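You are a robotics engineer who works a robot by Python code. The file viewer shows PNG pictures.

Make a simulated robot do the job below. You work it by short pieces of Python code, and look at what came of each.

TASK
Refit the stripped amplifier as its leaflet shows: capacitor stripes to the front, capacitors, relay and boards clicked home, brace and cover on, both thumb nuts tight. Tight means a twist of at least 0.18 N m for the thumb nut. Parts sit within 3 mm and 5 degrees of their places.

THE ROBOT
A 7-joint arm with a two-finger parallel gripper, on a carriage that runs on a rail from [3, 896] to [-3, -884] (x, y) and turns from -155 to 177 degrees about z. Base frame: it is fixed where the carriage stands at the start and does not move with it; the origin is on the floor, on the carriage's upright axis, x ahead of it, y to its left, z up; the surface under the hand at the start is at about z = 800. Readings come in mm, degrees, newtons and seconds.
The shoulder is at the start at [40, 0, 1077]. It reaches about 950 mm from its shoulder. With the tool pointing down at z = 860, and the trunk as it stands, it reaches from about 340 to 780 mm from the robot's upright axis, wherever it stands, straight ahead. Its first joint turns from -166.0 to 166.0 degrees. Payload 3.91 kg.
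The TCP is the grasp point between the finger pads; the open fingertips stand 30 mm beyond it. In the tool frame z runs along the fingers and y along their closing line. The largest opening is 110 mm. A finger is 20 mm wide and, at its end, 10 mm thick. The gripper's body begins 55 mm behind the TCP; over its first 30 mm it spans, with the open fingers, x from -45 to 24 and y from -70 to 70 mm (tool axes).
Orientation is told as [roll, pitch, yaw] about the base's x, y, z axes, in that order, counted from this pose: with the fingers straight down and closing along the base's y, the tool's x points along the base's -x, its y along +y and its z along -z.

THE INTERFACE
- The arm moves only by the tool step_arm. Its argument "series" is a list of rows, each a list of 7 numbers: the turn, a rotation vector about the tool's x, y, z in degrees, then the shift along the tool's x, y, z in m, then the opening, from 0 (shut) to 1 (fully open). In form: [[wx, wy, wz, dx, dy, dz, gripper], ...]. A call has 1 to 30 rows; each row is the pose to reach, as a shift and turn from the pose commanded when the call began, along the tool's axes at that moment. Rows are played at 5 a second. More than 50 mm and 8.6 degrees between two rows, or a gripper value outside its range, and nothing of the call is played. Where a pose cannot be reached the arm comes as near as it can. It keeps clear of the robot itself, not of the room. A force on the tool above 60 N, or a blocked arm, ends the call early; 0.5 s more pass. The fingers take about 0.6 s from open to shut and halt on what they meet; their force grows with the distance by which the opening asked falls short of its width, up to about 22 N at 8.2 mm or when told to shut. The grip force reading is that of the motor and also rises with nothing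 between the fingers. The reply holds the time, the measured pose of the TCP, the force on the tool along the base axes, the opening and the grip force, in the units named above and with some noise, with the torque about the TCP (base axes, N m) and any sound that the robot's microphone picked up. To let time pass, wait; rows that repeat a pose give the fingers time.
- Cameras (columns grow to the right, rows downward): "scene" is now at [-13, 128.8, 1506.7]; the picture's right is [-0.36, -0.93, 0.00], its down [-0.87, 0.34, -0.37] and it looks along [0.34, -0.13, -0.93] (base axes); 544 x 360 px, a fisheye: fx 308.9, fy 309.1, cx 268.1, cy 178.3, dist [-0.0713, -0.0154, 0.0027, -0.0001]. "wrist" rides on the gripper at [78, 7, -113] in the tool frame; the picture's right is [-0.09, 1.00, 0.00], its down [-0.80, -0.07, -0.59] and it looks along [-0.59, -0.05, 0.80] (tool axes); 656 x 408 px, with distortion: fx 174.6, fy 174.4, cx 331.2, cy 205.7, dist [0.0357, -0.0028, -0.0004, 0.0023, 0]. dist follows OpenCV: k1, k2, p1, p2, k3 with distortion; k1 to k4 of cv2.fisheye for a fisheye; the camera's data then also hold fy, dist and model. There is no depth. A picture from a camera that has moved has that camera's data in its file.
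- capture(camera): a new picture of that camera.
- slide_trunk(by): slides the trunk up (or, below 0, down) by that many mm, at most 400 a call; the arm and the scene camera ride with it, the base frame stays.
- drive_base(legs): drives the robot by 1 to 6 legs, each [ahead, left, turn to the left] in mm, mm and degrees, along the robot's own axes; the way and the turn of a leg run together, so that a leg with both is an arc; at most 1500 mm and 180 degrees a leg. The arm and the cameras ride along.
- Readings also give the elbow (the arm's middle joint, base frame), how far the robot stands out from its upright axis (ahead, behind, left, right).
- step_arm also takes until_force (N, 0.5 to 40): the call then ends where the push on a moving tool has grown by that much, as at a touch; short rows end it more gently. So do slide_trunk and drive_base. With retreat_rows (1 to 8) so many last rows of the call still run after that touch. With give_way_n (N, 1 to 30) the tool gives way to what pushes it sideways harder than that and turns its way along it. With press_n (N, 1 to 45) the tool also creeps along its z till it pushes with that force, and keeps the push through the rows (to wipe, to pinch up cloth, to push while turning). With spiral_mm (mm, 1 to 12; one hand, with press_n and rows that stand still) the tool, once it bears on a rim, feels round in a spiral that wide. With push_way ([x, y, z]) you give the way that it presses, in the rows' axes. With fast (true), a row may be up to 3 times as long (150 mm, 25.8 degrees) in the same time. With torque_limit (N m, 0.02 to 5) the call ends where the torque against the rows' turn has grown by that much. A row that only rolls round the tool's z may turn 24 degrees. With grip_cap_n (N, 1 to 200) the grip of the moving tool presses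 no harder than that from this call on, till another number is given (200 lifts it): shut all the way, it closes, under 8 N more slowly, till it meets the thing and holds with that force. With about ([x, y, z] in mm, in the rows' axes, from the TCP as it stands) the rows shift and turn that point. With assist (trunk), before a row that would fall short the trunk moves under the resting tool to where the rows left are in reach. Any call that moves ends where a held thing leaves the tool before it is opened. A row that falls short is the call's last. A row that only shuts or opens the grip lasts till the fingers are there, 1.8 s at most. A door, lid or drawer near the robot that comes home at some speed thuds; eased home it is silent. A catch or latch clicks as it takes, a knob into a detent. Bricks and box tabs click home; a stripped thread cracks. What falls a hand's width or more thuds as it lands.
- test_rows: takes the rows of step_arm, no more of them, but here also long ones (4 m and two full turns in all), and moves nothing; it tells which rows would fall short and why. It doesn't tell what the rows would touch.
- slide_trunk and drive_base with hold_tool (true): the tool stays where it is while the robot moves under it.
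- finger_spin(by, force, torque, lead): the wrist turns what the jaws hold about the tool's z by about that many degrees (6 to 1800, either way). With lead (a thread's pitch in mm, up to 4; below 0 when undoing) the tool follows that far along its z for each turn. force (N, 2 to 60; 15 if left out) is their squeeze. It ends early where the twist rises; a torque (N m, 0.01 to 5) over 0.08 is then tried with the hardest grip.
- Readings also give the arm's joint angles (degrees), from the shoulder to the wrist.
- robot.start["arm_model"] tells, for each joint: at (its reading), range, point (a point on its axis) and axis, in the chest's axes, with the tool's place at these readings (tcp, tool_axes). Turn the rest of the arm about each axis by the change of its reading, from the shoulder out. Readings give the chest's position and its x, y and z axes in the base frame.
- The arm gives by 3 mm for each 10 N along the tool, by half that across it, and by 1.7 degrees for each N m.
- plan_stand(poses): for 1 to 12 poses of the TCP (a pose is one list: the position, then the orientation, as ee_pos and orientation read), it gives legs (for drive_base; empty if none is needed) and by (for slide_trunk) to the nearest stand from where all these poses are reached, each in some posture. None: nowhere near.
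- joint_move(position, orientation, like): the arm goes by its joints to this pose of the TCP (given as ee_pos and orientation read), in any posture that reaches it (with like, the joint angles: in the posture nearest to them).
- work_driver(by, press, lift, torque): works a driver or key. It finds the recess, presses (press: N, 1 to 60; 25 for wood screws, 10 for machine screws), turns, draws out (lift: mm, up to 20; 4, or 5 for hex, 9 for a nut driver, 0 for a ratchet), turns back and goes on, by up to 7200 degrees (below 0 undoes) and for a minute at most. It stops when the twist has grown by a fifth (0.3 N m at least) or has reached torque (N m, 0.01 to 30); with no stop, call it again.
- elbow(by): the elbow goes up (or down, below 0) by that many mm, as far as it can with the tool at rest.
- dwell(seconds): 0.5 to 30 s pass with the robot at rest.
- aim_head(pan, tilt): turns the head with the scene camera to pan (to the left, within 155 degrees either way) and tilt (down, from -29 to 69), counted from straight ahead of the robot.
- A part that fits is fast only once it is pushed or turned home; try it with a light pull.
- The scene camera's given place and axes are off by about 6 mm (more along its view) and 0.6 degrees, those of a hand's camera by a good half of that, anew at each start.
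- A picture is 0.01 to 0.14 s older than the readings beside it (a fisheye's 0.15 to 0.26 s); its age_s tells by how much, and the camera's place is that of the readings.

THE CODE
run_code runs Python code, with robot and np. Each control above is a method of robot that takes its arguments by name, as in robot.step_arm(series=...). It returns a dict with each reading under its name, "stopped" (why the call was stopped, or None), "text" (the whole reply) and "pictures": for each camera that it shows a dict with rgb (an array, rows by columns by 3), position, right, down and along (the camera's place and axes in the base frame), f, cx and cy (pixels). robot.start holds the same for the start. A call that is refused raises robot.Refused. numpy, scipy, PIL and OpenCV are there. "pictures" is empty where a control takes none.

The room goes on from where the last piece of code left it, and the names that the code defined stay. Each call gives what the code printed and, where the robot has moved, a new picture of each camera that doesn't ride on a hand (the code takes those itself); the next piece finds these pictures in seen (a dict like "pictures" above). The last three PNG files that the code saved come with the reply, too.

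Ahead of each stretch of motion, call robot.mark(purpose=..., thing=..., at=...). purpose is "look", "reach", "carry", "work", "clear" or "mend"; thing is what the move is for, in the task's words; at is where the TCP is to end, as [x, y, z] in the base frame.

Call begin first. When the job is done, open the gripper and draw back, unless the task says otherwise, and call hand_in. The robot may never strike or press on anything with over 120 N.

Request:
begin()

```text
The code runs in /workdir/runs/start0.
t: 0.0
ee_pos: [519.2, 44.0, 1102.7]
orientation: [0.0, 0.0, 0.0]
ft_force: [0.0, 0.1, 0.2]
torque: [0.01, 0.0, 0.0]
opening: 110.0
gripper_force: 0.0
joint angles: [-0.8, 16.0, 5.3, 100.2, -1.6, 63.9, 6.6]
elbow: [182.7, 5.2, 1431.5]
trunk travel left (down, up): [-522.0, 68.0]
robot x, y, heading: [-2.7, -2.6, -0.1]
stands out: [564.0, 209.0, 1106.0, 1095.0]
chest position: [-0.3, 0.1, 1076.7]
chest axes: [[1.0, 0.0, 0.0], [0.0, 1.0, 0.0], [0.0, 0.0, 1.0]]
head pan, tilt: [-21.3, 68.4]
at 0 s; pictures: scene
```

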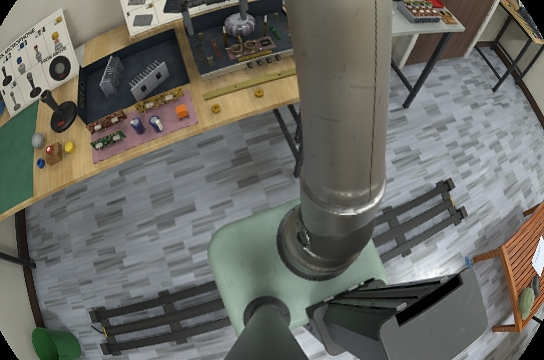

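```python
from PIL import Image
import cv2, json
print(robot.start.keys())
for k,v in robot.start.items():
    if k!='pictures': print(k, v)
print([m for m in dir(robot) if not m.startswith('_')])
def save(p,name,s=2,crop=None):
    im=Image.fromarray(p['rgb'])
    if crop: im=im.crop(crop)
    im=im.resize((int(im.width*s),int(im.height*s)),Image.LANCZOS); im.save(name)
r=robot.capture(camera='wrist'); print(r.keys())
w=r['pictures']['wrist']; print({k:v for k,v in w.items() if k!='rgb'})
save(w,'w.png',2)
r=robot.capture(camera='scene'); s=r['pictures']['scene']; print({k:v for k,v in s.items() if k!='rgb'})
save(s,'s.png',4,(0,0,330,220))
```

```text
dict_keys(['stopped', 'text', 't', 'ee_pos', 'orientation', 'ft_force', 'torque', 'opening', 'gripper_force', 'joint angles', 'elbow', 'trunk travel left (down, up)', 'robot x, y, heading', 'stands out', 'chest position', 'chest axes', 'head pan, tilt', 'pictures', 'arm_model'])
stopped None
text t: 0.0
ee_pos: [519.2, 44.0, 1102.7]
orientation: [0.0, 0.0, 0.0]
ft_force: [0.0, 0.1, 0.2]
torque: [0.01, 0.0, 0.0]
opening: 110.0
gripper_force: 0.0
joint angles: [-0.8, 16.0, 5.3, 100.2, -1.6, 63.9, 6.6]
elbow: [182.7, 5.2, 1431.5]
trunk travel left (down, up): [-522.0, 68.0]
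robot x, y, heading: [-2.7, -2.6, -0.1]
stands out: [564.0, 209.0, 1106.0, 1095.0]
chest position: [-0.3, 0.1, 1076.7]
chest axes: [[1.0, 0.0, 0.0], [0.0, 1.0, 0.0], [0.0, 0.0, 1.0]]
head pan, tilt: [-21.3, 68.4]
t 0.0
ee_pos [519.2, 44.0, 1102.7]
orientation [0.0, 0.0, 0.0]
ft_force [0.0, 0.1, 0.2]
torque [0.01, 0.0, 0.0]
opening 110.0
gripper_force 0.0
joint angles [-0.8, 16.0, 5.3, 100.2, -1.6, 63.9, 6.6]
elbow [182.7, 5.2, 1431.5]
trunk travel left (down, up) [-522.0, 68.0]
robot x, y, heading [-2.7, -2.6, -0.1]
stands out [564.0, 209.0, 1106.0, 1095.0]
chest position [-0.3, 0.1, 1076.7]
chest axes [[1.0, 0.0, 0.0], [0.0, 1.0, 0.0], [0.0, 0.0, 1.0]]
head pan, tilt [-21.3, 68.4]
arm_model {'at': [-0.79, 15.97, 5.31, 100.16, -1.63, 63.94, 6.6], 'range': [[-164.0, 164.0], [-84.0, 118.0], [-147.0, 147.0], [2.0, 147.0], [-164.0, 164.0], [-115.0, 115.0], [-172.0, 172.0]], 'point': [[40.0, 0.0, -160.0], [40.0, 0.0, 0.0], [71.4, 0.4, 109.6], [180.7, 5.4, 355.0], [300.1, 18.2, 338.3], [518.5, 43.5, 230.7], [518.5, 43.5, 160.7]], 'axis': [[0.0, 0.0, -1.0], [-0.0137, 0.9999, 0.0], [0.2751, 0.0038, 0.9614], [-0.1026, 0.9944, 0.0255], [0.8923, 0.1034, -0.4394], [-0.1151, 0.9934, -0.0001], [-0.0001, -0.0001, -1.0]], 'slides': [False, False, False, False, False, False, False], 'tcp': [518.5, 43.5, 25.7], 'tool_axes': [[-1.0, -0.0001, 0.0001], [-0.0001, 1.0, -0.0001], [-0.0001, -0.0001, -1.0]]}
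['Refused', 'start']
dict_keys(['stopped', 'text', 'taken', 'pictures'])
{'position': array([ 441.6,   49.8, 1214.2]), 'right': array([0.0875, 0.9961, 0.001 ]), 'down': array([ 0.8012, -0.071 ,  0.594 ]), 'along': array([ 0.5918, -0.0512, -0.8045]), 'f': 174.6, 'cx': 331.2, 'cy': 205.7, 'fy': 174.4, 'dist': array([ 0.0357, -0.0028, -0.0004,  0.0023,  0.    ]), 'model': 'radial', 'age_s': 0.076}
{'position': array([ -13. ,  128.8, 1506.7]), 'right': array([-0.3635, -0.9316,  0.    ]), 'down': array([-0.8661,  0.3379, -0.3684]), 'along': array([ 0.3432, -0.1339, -0.9297]), 'f': 308.9, 'cx': 268.1, 'cy': 178.3, 'fy': 309.1, 'dist': array([-0.0713, -0.0154,  0.0027, -0.0001]), 'model': 'fisheye', 'age_s': 0.176}
at 0 s; pictures: w.png, s.png
```

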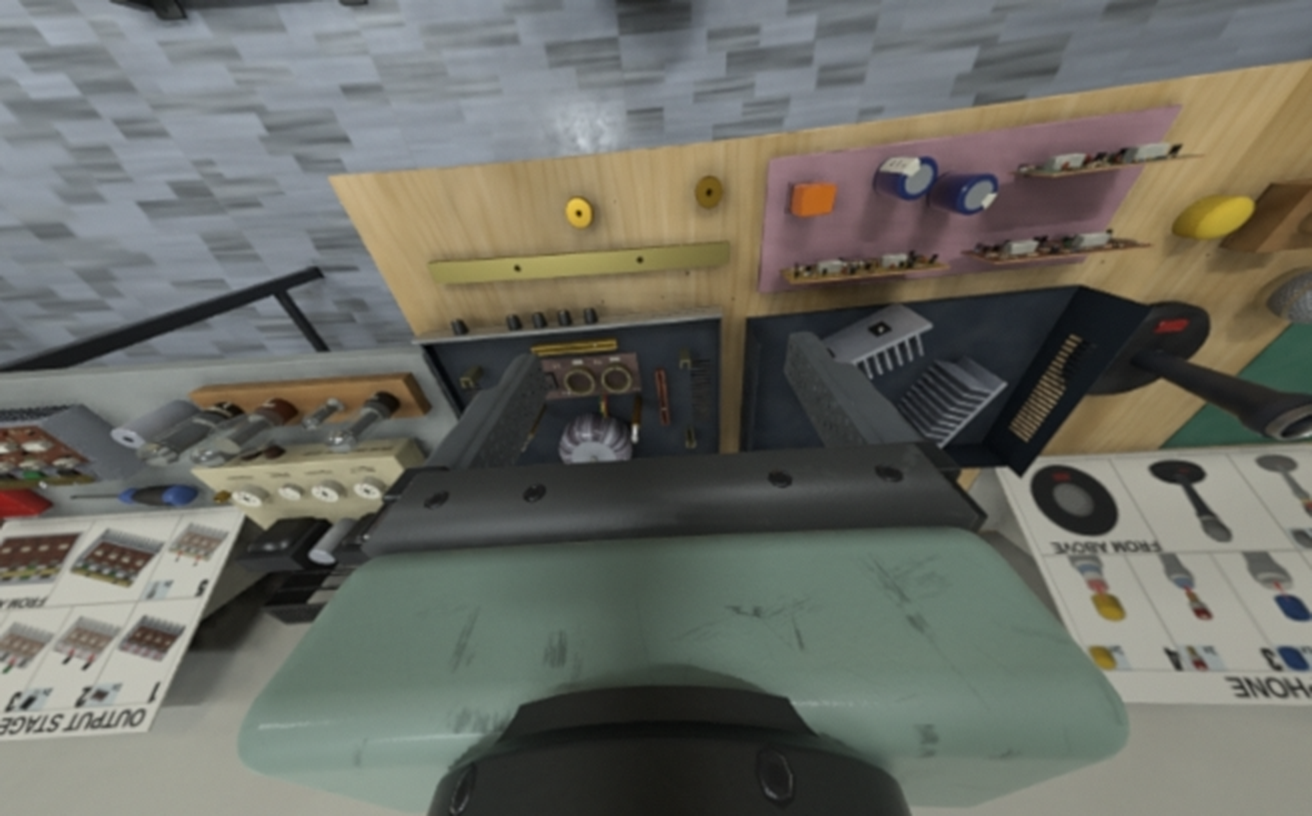

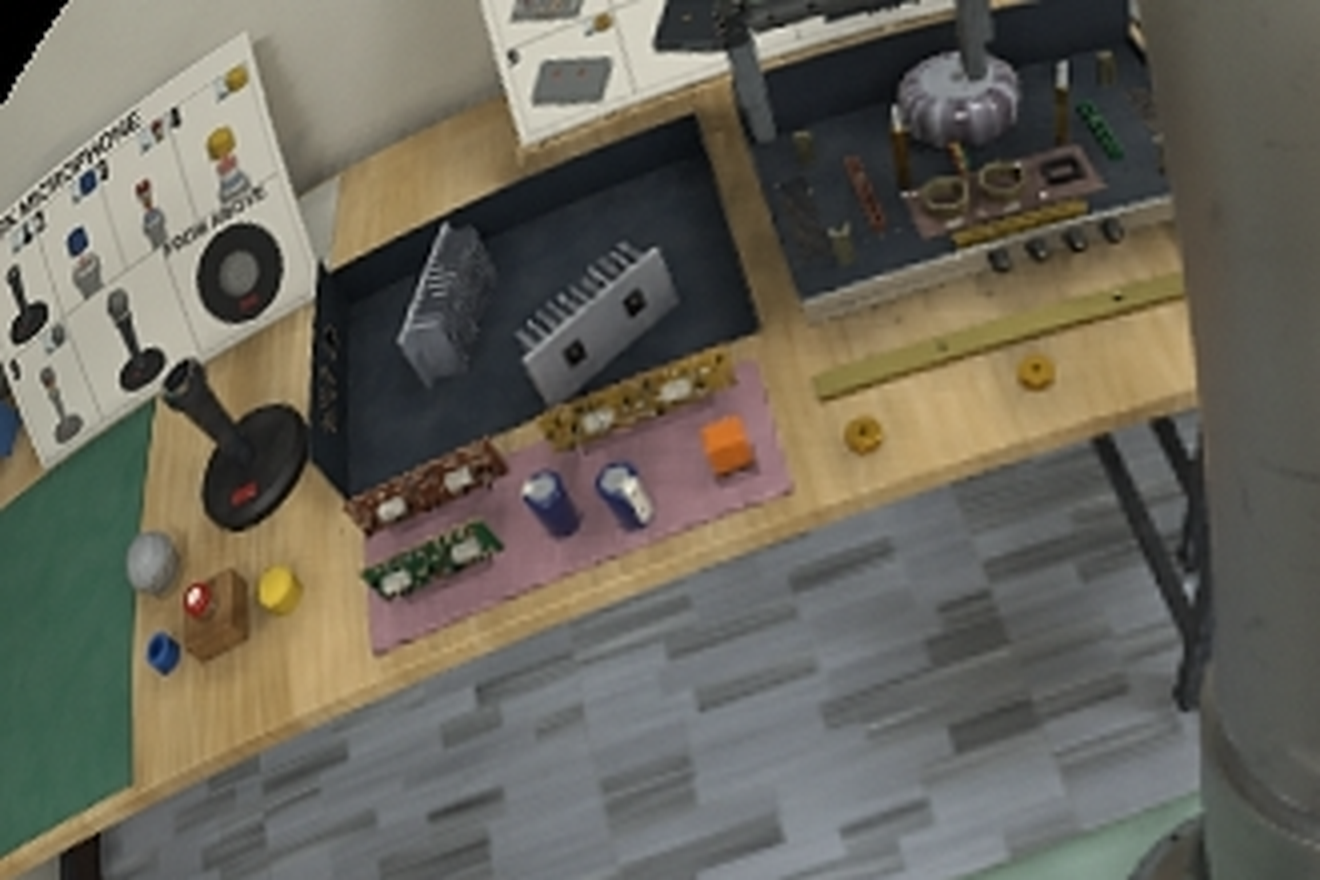

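```python
robot.mark(purpose="look", thing="leaflet", at=[519,44,1103])
r=robot.aim_head(pan=2,tilt=42); print(r['text'])
s=robot.capture(camera='scene')['pictures']['scene']; print({k:v for k,v in s.items() if k!='rgb'})
save(s,'s.png',2.5)
```

```text
t: 1.3
ee_pos: [519.2, 44.0, 1102.7]
orientation: [0.0, 0.0, 0.0]
ft_force: [0.0, 1.5, 0.2]
torque: [-0.02, -0.02, 0.02]
opening: 110.0
gripper_force: 0.0
joint angles: [-0.8, 16.0, 5.3, 100.2, -1.6, 63.9, 6.6]
elbow: [182.7, 5.2, 1431.5]
trunk travel left (down, up): [-522.0, 68.0]
robot x, y, heading: [-2.7, -2.6, -0.1]
stands out: [564.0, 209.0, 1106.0, 1095.0]
chest position: [-0.3, 0.1, 1076.7]
chest axes: [[1.0, 0.0, 0.0], [0.0, 1.0, 0.0], [0.0, 0.0, 1.0]]
head pan, tilt: [2.1, 41.9]
{'position': array([  20.4,  153.2, 1541.1]), 'right': array([ 0.0358, -0.9994,  0.    ]), 'down': array([-0.668 , -0.0239, -0.7438]), 'along': array([ 0.7433,  0.0266, -0.6684]), 'f': 308.9, 'cx': 268.1, 'cy': 178.3, 'fy': 309.1, 'dist': array([-0.0713, -0.0154,  0.0027, -0.0001]), 'model': 'fisheye', 'age_s': 0.182}
at 1 s; pictures: scene, s.png
```

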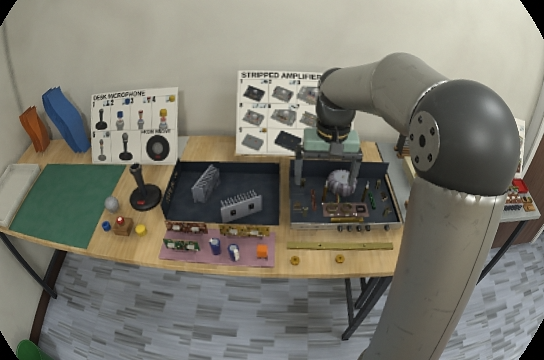

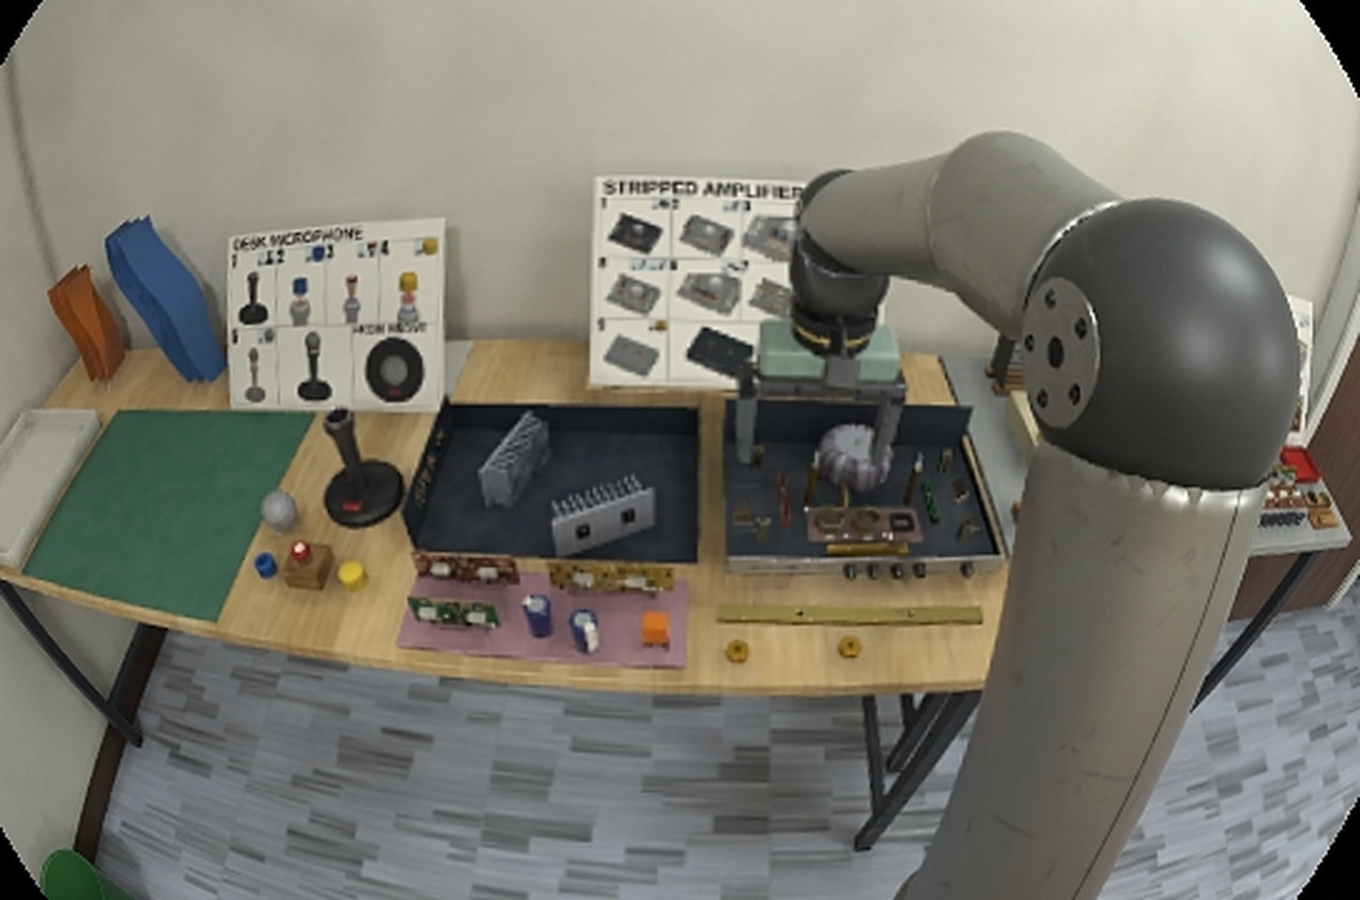

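```python
from scipy.spatial.transform import Rotation as Rot
def cap(cam,n=6):
    ps=[robot.capture(camera=cam)['pictures'][cam] for _ in range(n)]
    p=dict(ps[-1]); p['rgb']=np.mean([q['rgb'].astype(float) for q in ps],0).round().astype(np.uint8)
    for k in ['position','right','down','along']: p[k]=np.mean([q[k] for q in ps],0)
    return p
def Kof(p): return np.array([[p['f'],0,p['cx']],[0,p['fy'],p['cy']],[0,0,1.]])
def Rof(p): return np.array([p['right'],p['down'],p['along']]).T
def ray(p,uv):
    uv=np.array(uv,float).reshape(-1,1,2)
    if p['model']=='fisheye': n=cv2.fisheye.undistortPoints(uv,Kof(p),np.array(p['dist']))
    else: n=cv2.undistortPointsIter(uv,Kof(p),np.array(p['dist']),None,None,(3,100,1e-9))
    n=n.reshape(-1,2); d=np.c_[n,np.ones(len(n))]@Rof(p).T
    return d/np.linalg.norm(d,axis=1)[:,None]
def onz(p,uv,z):
    d=ray(p,uv); t=(z-p['position'][2])/d[:,2]
    return (p['position']+d*t[:,None]).squeeze()
def proj(p,X):
    X=np.array(X,float).reshape(-1,3); c=(X-p['position'])@Rof(p)
    if p['model']=='fisheye':
        r=np.hypot(c[:,0],c[:,1]); th=np.arctan2(r,c[:,2]); k=p['dist']
        td=th*(1+k[0]*th**2+k[1]*th**4+k[2]*th**6+k[3]*th**8); s=td/np.maximum(r,1e-9)
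        return np.c_[p['f']*c[:,0]*s+p['cx'],p['fy']*c[:,1]*s+p['cy']]
    zz=np.maximum(c[:,2],1e-3); x=c[:,0]/zz; y=c[:,1]/zz; k=p['dist']; r2=x*x+y*y
    f=1+k[0]*r2+k[1]*r2*r2
    xd=x*f+2*k[2]*x*y+k[3]*(r2+2*x*x); yd=y*f+k[2]*(r2+2*y*y)+2*k[3]*x*y
    o=np.c_[p['f']*xd+p['cx'],p['fy']*yd+p['cy']]; o[r2>9]=-1e4
    return o
def tri(obs):
    A=np.zeros((3,3));b=np.zeros(3)
    for p,uv in obs:
        d=ray(p,uv)[0];M=np.eye(3)-np.outer(d,d);A+=M;b+=M@p['position']
    X=np.linalg.solve(A,b)
    return X,[float(np.linalg.norm(proj(p,X)[0]-uv).round(2)) for p,uv in obs]
def zoom(p,name,box,s=6,grid=10,gam=1.0,rot=False):
    x0,y0,x1,y1=box
    a=p['rgb'][y0:y1,x0:x1]
    a=(255*(a/255.)**gam).astype(np.uint8)
    a=cv2.resize(a,None,fx=s,fy=s,interpolation=cv2.INTER_CUBIC)
    if grid:
        for x in range((x0//grid+1)*grid,x1,grid):
            X=int((x-x0+.5)*s); cv2.line(a,(X,0),(X,8),(255,255,0),1); cv2.putText(a,str(x),(X-12,20),0,.38,(255,255,0),1)
            for y in range((y0//grid+1)*grid,y1,grid):
                Y=int((y-y0+.5)*s); cv2.circle(a,(X,Y),1,(0,255,255),-1)
        for y in range((y0//grid+1)*grid,y1,grid):
            Y=int((y-y0+.5)*s); cv2.line(a,(0,Y),(8,Y),(255,255,0),1); cv2.putText(a,str(y),(10,Y+4),0,.38,(255,255,0),1)
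    if rot: a=a[::-1,::-1]
    Image.fromarray(np.ascontiguousarray(a)).save(name)
def ortho(p,name,xr,yr,z,s=3,grid=20,gam=1.0):
    # picture: up=+x, left=+y
    xs=np.arange(xr[1],xr[0],-1/s); ys=np.arange(yr[1],yr[0],-1/s)
    Y,X=np.meshgrid(ys,xs); uv=proj(p,np.c_[X.ravel(),Y.ravel(),np.full(X.size,z)]).astype(np.float32)
    a=cv2.remap(p['rgb'],uv[:,0].reshape(X.shape),uv[:,1].reshape(X.shape),cv2.INTER_CUBIC)
    a=(255*(a/255.)**gam).astype(np.uint8)
    if grid:
        for x in range(int(np.ceil(xr[0]/grid))*grid,int(xr[1]),grid):
            r=int(round((xr[1]-x)*s)); cv2.putText(a,str(x),(2,r+4),0,.4,(255,255,0),1)
            for y in range(int(np.ceil(yr[0]/grid))*grid,int(yr[1]),grid):
                c=int(round((yr[1]-y)*s)); cv2.circle(a,(c,r),1,(0,255,255),-1)
        for y in range(int(np.ceil(yr[0]/grid))*grid,int(yr[1]),grid):
            c=int(round((yr[1]-y)*s)); cv2.putText(a,str(y),(c-12,12),0,.4,(255,255,0),1)
    if name: Image.fromarray(a).save(name)
    return a
np.set_printoptions(precision=2,suppress=True,linewidth=150)
S0=robot.start['pictures']['scene']
S1=cap('scene',10); W0=cap('wrist',10)
ortho(S1,'a.png',(330,850),(-260,620),800,1.6,50,.8)
ortho(W0,'b.png',(330,850),(-260,620),800,1.6,50,.8)
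zoom(S1,'c.png',(230,65,330,160),10,0)
```

```text
at 1 s; pictures: a.png, b.png, c.png
```

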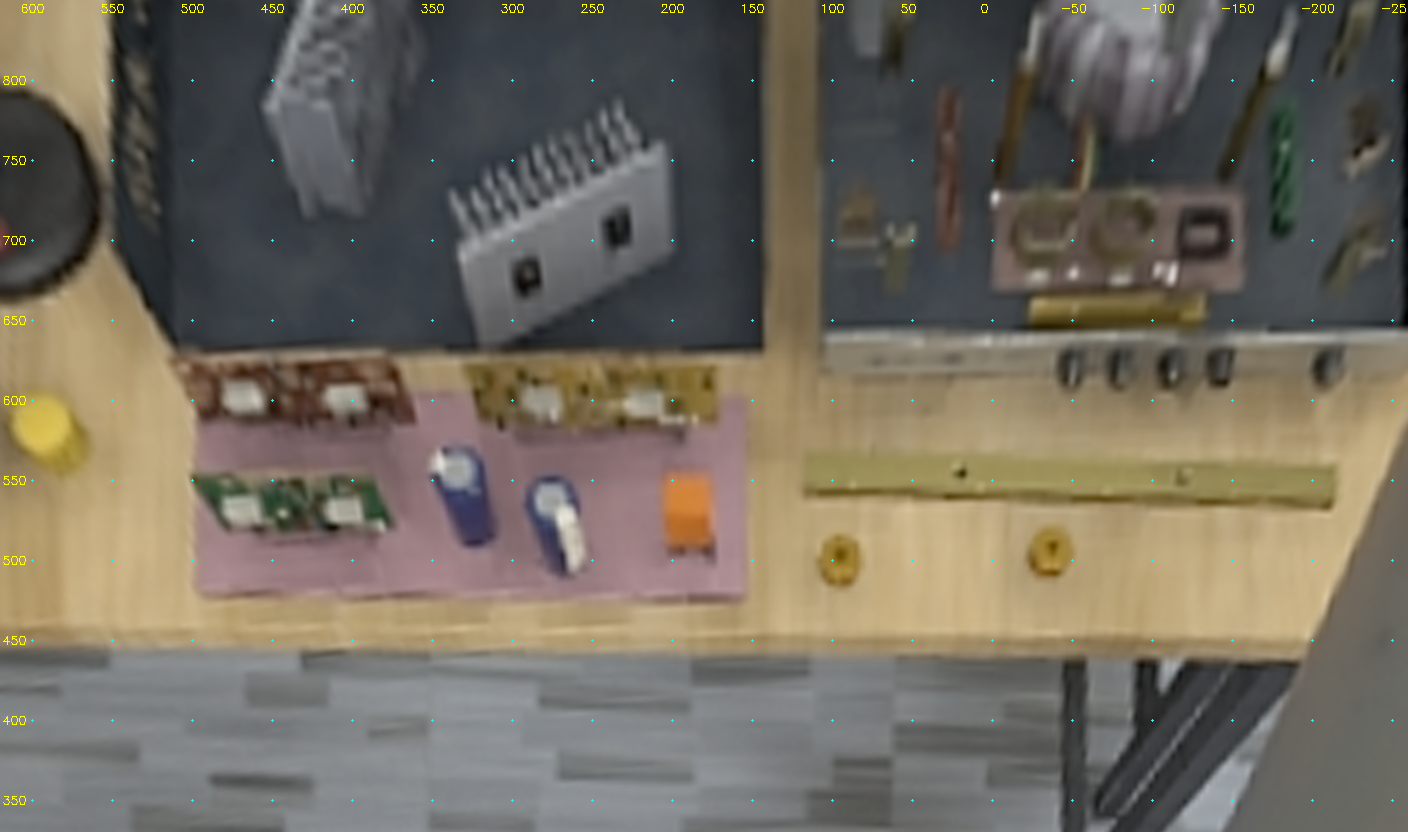

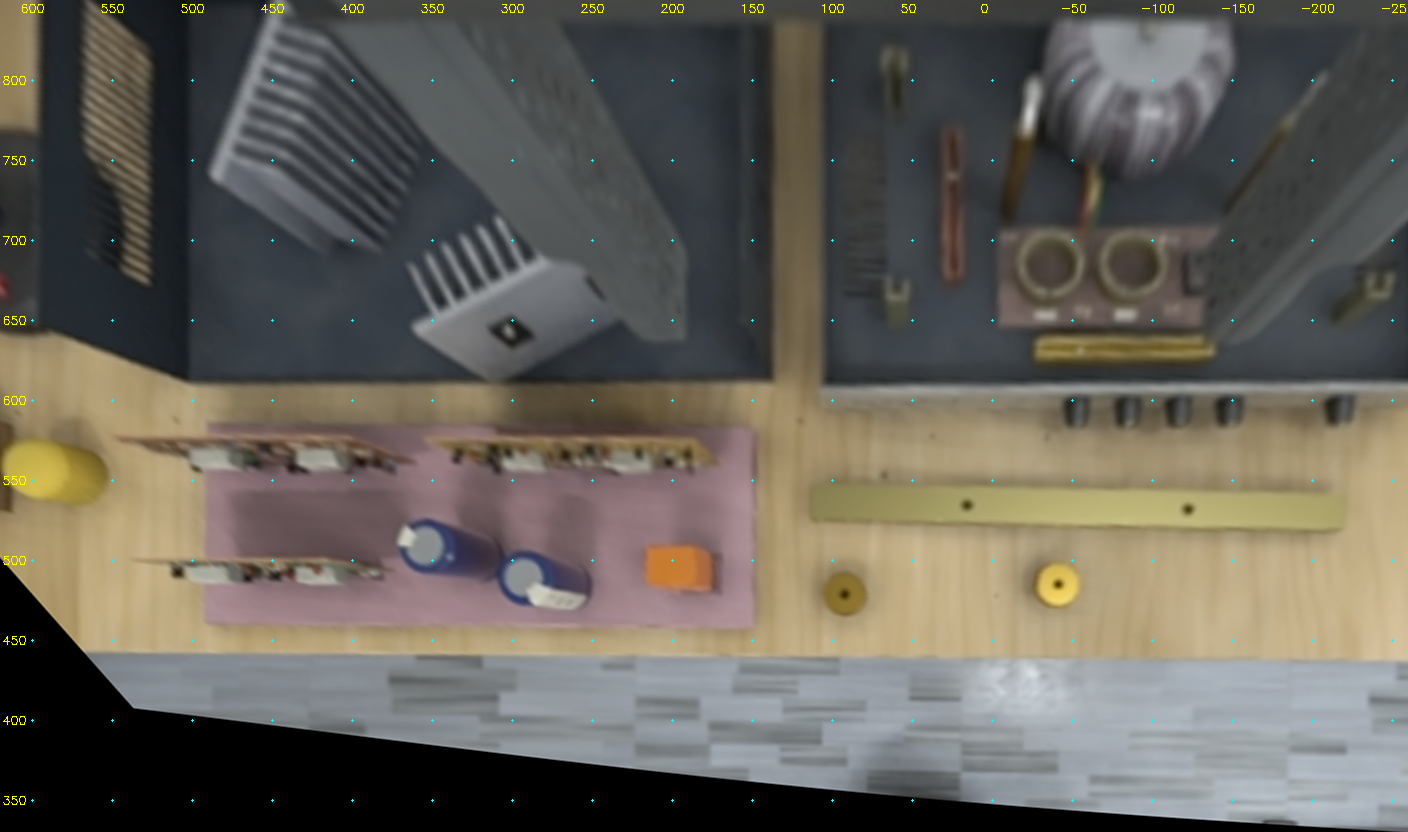

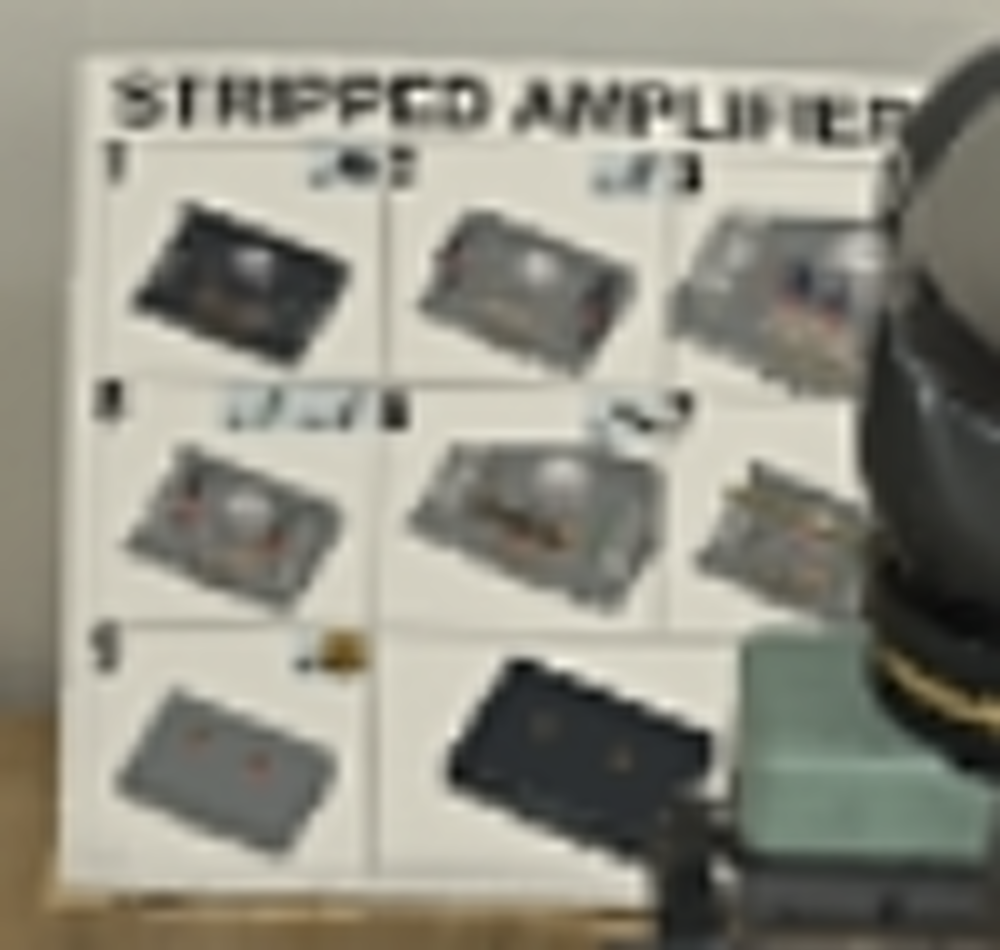

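```python
print(onz(S1,[(235.5,154),(294,156)],805))
print(onz(S1,[(280,224),(166,221),(280,170),(290,168),(386,172),(403,228)],805))
for nm,a,b in [('nut1',(500,94),(479,92)),('nut2',(508,-38),(485,-41)),('hole1',(555,19),(535,16)),('hole2',(552,-118),(532,-123)),('covc',(630,143),(612,137)),('covc2',(631,511),(613,501)),('mat',(476,153),(459,150))]:
    print(nm,tri([(S1,proj(S1,[*a,800])[0]),(W0,proj(W0,[*b,800])[0])]))
ortho(S0,'a.png',(420,1000),(-260,620),800,1.6,50,.7)
ortho(S1,'b.png',(550,1150),(-300,620),800,1.5,50,.6)
```

```text
[[977.35 315.89 805.  ]
 [972.46  86.26 805.  ]]
[[ 629.53  138.24  805.  ]
 [ 620.47  505.64  805.  ]
 [ 886.17  140.38  805.  ]
 [ 899.03  103.29  805.  ]
 [ 892.02 -274.5   805.  ]
 [ 611.4  -268.13  805.  ]]
nut1 (array([477.41,  92.67, 832.38]), [1.53, 2.26])
nut2 (array([480.77, -29.6 , 841.61]), [0.81, 1.23])
hole1 (array([527.13,  22.44, 837.82]), [1.21, 1.7])
hole2 (array([ 522.73, -104.25,  841.5 ]), [0.47, 0.68])
covc (array([606.5 , 137.99, 822.71]), [2.17, 2.79])
covc2 (array([616.8 , 502.3 , 806.63]), [2.32, 3.55])
mat (array([459.83, 148.9 , 822.4 ]), [1.68, 2.53])
at 1 s; pictures: a.png, b.png
```

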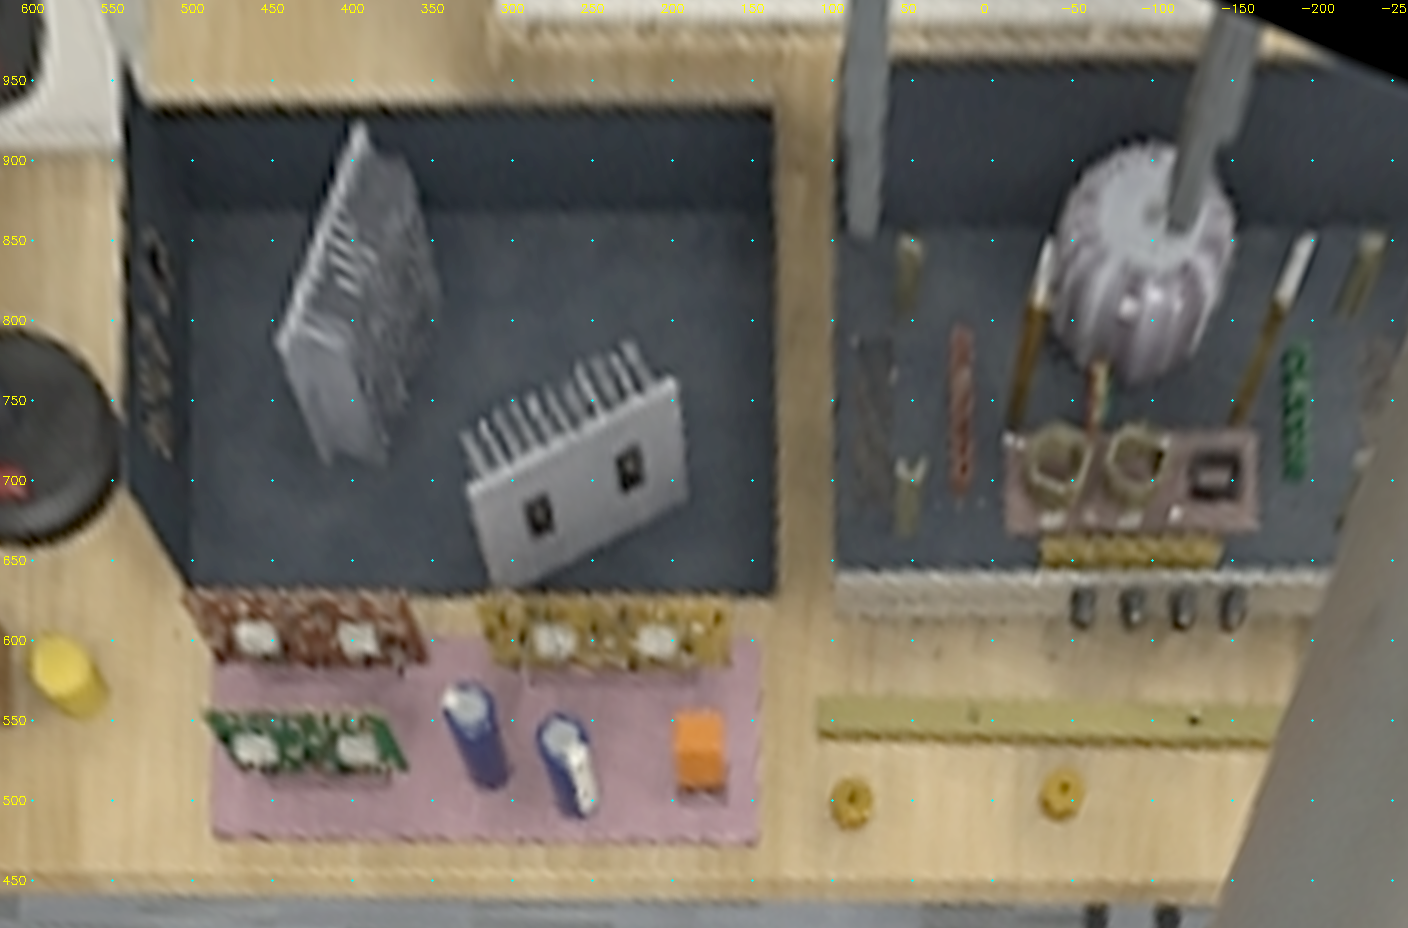

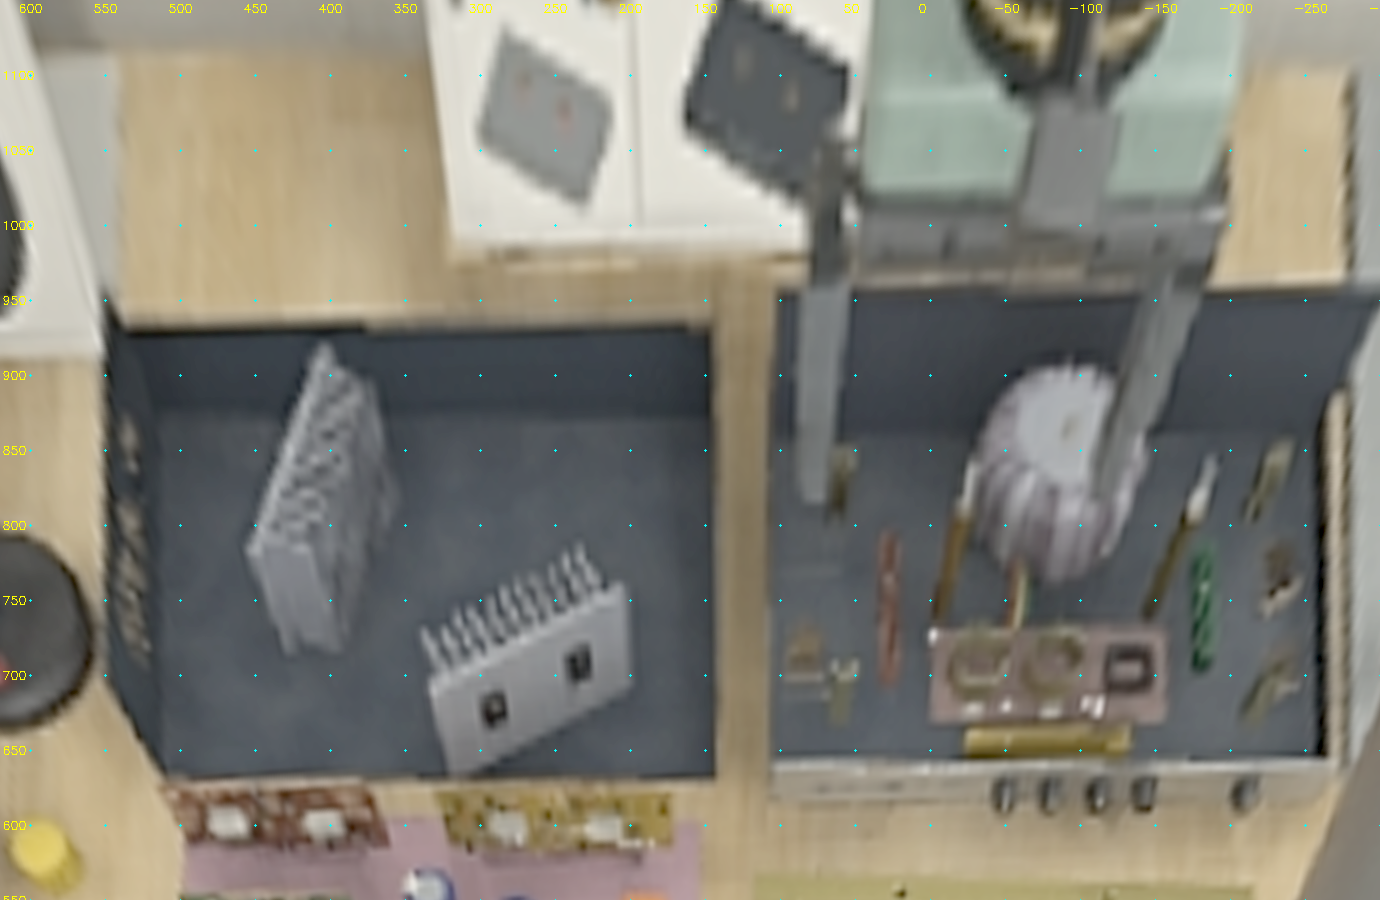

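```python
from scipy.spatial.transform import Slerp
from scipy.ndimage import gaussian_filter1d
R0=np.diag([-1.,1,-1])
def Rm(o): return Rot.from_euler('xyz',o,degrees=True).as_matrix()@R0
def Om(R): return Rot.from_matrix(R@R0.T).as_euler('xyz',degrees=True)
class St: pass
st=St(); st.p=np.array(robot.start['ee_pos'],float); st.R=Rm(robot.start['orientation']); st.g=110.; st.r=robot.start
LOG=[]
def brief(r):
    print('t',r['t'],'pos',r['ee_pos'],'ori',r['orientation'],'F',r['ft_force'],'T',r['torque'],'open',r['opening'],'gf',r['gripper_force'],'stopped',r['stopped'])
    known=('t:','ee_pos','orientation','ft_force','torque:','opening','gripper_force','elbow','trunk travel','robot x','stands out','chest','head pan')
    for l in r['text'].split('\n'):
        if not l.startswith(known): print('   ',l)
def sync(r=None):
    r=r or st.r; st.p=np.array(r['ee_pos'],float); st.R=Rm(r['orientation'])
def rows_of(poses):
    out=[]
    for p,R,g in poses:
        w=Rot.from_matrix(st.R.T@R).as_rotvec(degrees=True); d=st.R.T@(np.array(p)-st.p)/1000
        out.append([*map(float,w),*map(float,d),float(np.clip(g/110,0,1))])
    return out
def asR(o):
    o=np.array(o,float); return o if o.shape==(3,3) else Rm(o)
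def plan(wps,v=38,w=7,blend=15):
    """wps: (pos, ori, grip); None keeps the last. corners rounded, eased at both ends"""
    P=[st.p];Rs=[st.R];G=[st.g]
    for p,o,g in wps:
        P.append(P[-1] if p is None else np.array(p,float)); Rs.append(Rs[-1] if o is None else asR(o)); G.append(G[-1] if g is None else g)
    T=[0]
    for i in range(1,len(P)):
        a=np.degrees(Rot.from_matrix(Rs[i-1].T@Rs[i]).magnitude())
        T.append(T[-1]+max(np.linalg.norm(P[i]-P[i-1])/v,a/w,abs(G[i]-G[i-1])/40,1e-3))
    T=np.array(T); N=1500; t=np.linspace(0,T[-1],N)
    pp=np.array([np.interp(t,T,np.array(P)[:,k]) for k in range(3)]).T; gg=np.interp(t,T,G)
    q=Slerp(T,Rot.from_matrix(np.array(Rs)))(t).as_quat()
    for i in range(1,N):
        if q[i]@q[i-1]<0:q[i]*=-1
    if len(P)>2 and blend:
        sg=min(blend/v/2/T[-1]*N,N/8); m=int(4*sg)+1
        def sm(a):
            e=np.r_[2*a[0]-a[m:0:-1],a,2*a[-1]-a[-2:-m-2:-1]]; return gaussian_filter1d(e,sg,axis=0)[m:-m]
        pp=sm(pp);q=sm(q)
    n=max(1,int(np.ceil(T[-1]+(1.2 if T[-1]>1 else 0))))
    wt=np.ones(n)
    if n>=3: wt[0]=.5;wt[-1]=.35
    if n>=6: wt[-2]=.8
    while wt.sum()<T[-1]: wt=np.insert(wt,len(wt)//2,1)
    idx=np.round(np.cumsum(wt)/wt.sum()*(N-1)).astype(int)
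    out=[(pp[i],Rot.from_quat(q[i]).as_matrix(),gg[i]) for i in idx]
    out[-1]=(P[-1],Rs[-1],G[-1]); return out
def play(poses,quiet=False,**kw):
    while poses:
        k=len(poses); k=int(np.ceil(k/np.ceil(k/30)))
        # keep the turn of one call under 170 deg
        while k>1 and max(np.degrees(Rot.from_matrix(st.R.T@x[1]).magnitude()) for x in poses[:k])>172: k-=1
        ch,poses=poses[:k],poses[k:]
        r=robot.step_arm(series=rows_of(ch),**kw); st.r=r; LOG.append({k:v for k,v in r.items() if k!='pictures'})
        st.g=ch[-1][2]
        if r['stopped'] or any(x in kw for x in('press_n','give_way_n')):
            sync(r)
            if r['stopped']: break
        else: st.p=np.array(ch[-1][0]); st.R=ch[-1][1]
    if not quiet: brief(r)
    return r
def go(wps,v=38,w=7,blend=15,**kw): return play(plan(wps,v,w,blend),**kw)
def test(wps):
    ps=plan(wps); ps=[ps[i] for i in np.unique(np.linspace(0,len(ps)-1,min(30,len(ps))).round().astype(int))]
    r=robot.test_rows(series=rows_of(ps)); print(r['text']); return r
test([([860,65,1080],[0,-52,0],110)])
print(onz(S1,[(238,71)],1120),onz(S1,[(238,71)],1150),onz(S1,[(238,71)],1180))
```

```text
every row is in reach
[1068.84  300.45 1120.  ] [ 994.15  289.96 1150.  ] [ 919.46  279.47 1180.  ]
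at 1 s; pictures: scene
```

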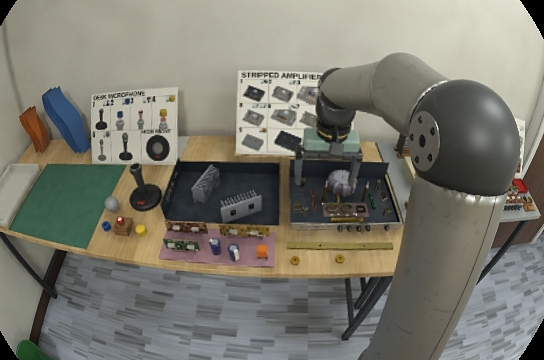

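```python
tgt=[905,62,1050]
rr=test([(tgt,[0,-50,0],110)])
if 'every row' in rr['text']:
    robot.mark(purpose="look", thing="leaflet", at=tgt)
    go([(tgt,[0,-50,0],110)])
    W1=cap('wrist',12)
    zoom(W1,'a.png',(140,0,520,250),3.6,0,rot=True)
```

```text
every row is in reach
t 4.2 pos [904.6, 61.1, 1048.0] ori [-0.1, -49.9, 0.0] F [0.3, -1.0, 0.0] T [0.0, -0.01, 0.0] open 110.0 gf 0.1 stopped None
    joint angles: [-5.0, 61.4, 0.0, 41.6, -8.4, 27.5, 10.7]
    joints allow a turn about the tool's z of: [190.0, -200.0]
at 4 s; pictures: scene, a.png
```

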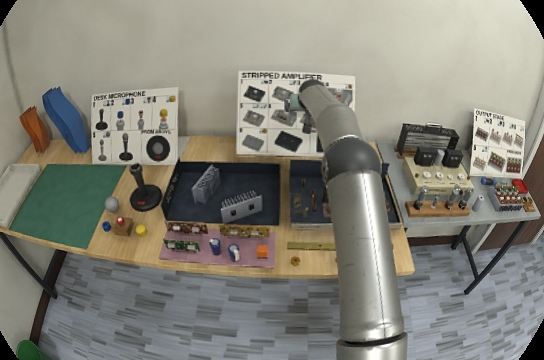

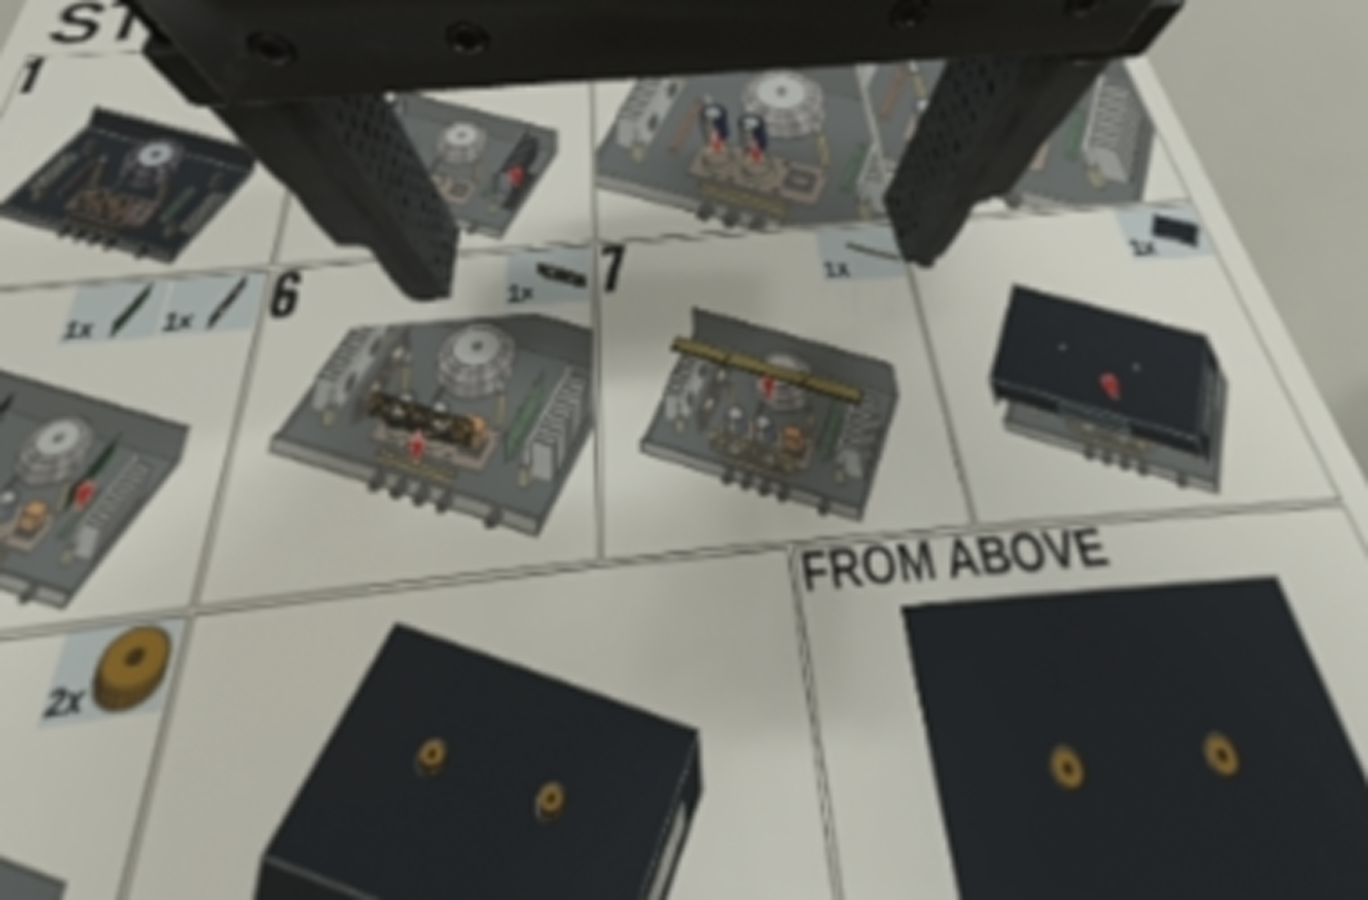

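```python
zoom(W1,'a.png',(0,0,656,408),2,0,rot=True)
zoom(W1,'b.png',(260,90,460,240),7,0,rot=True,gam=.8)
zoom(W1,'c.png',(430,70,590,230),7,0,rot=True,gam=.8)
print(W1['position'])
```

```text
[ 768.7   69.4 1060.3]
at 4 s; pictures: a.png, b.png, c.png
```

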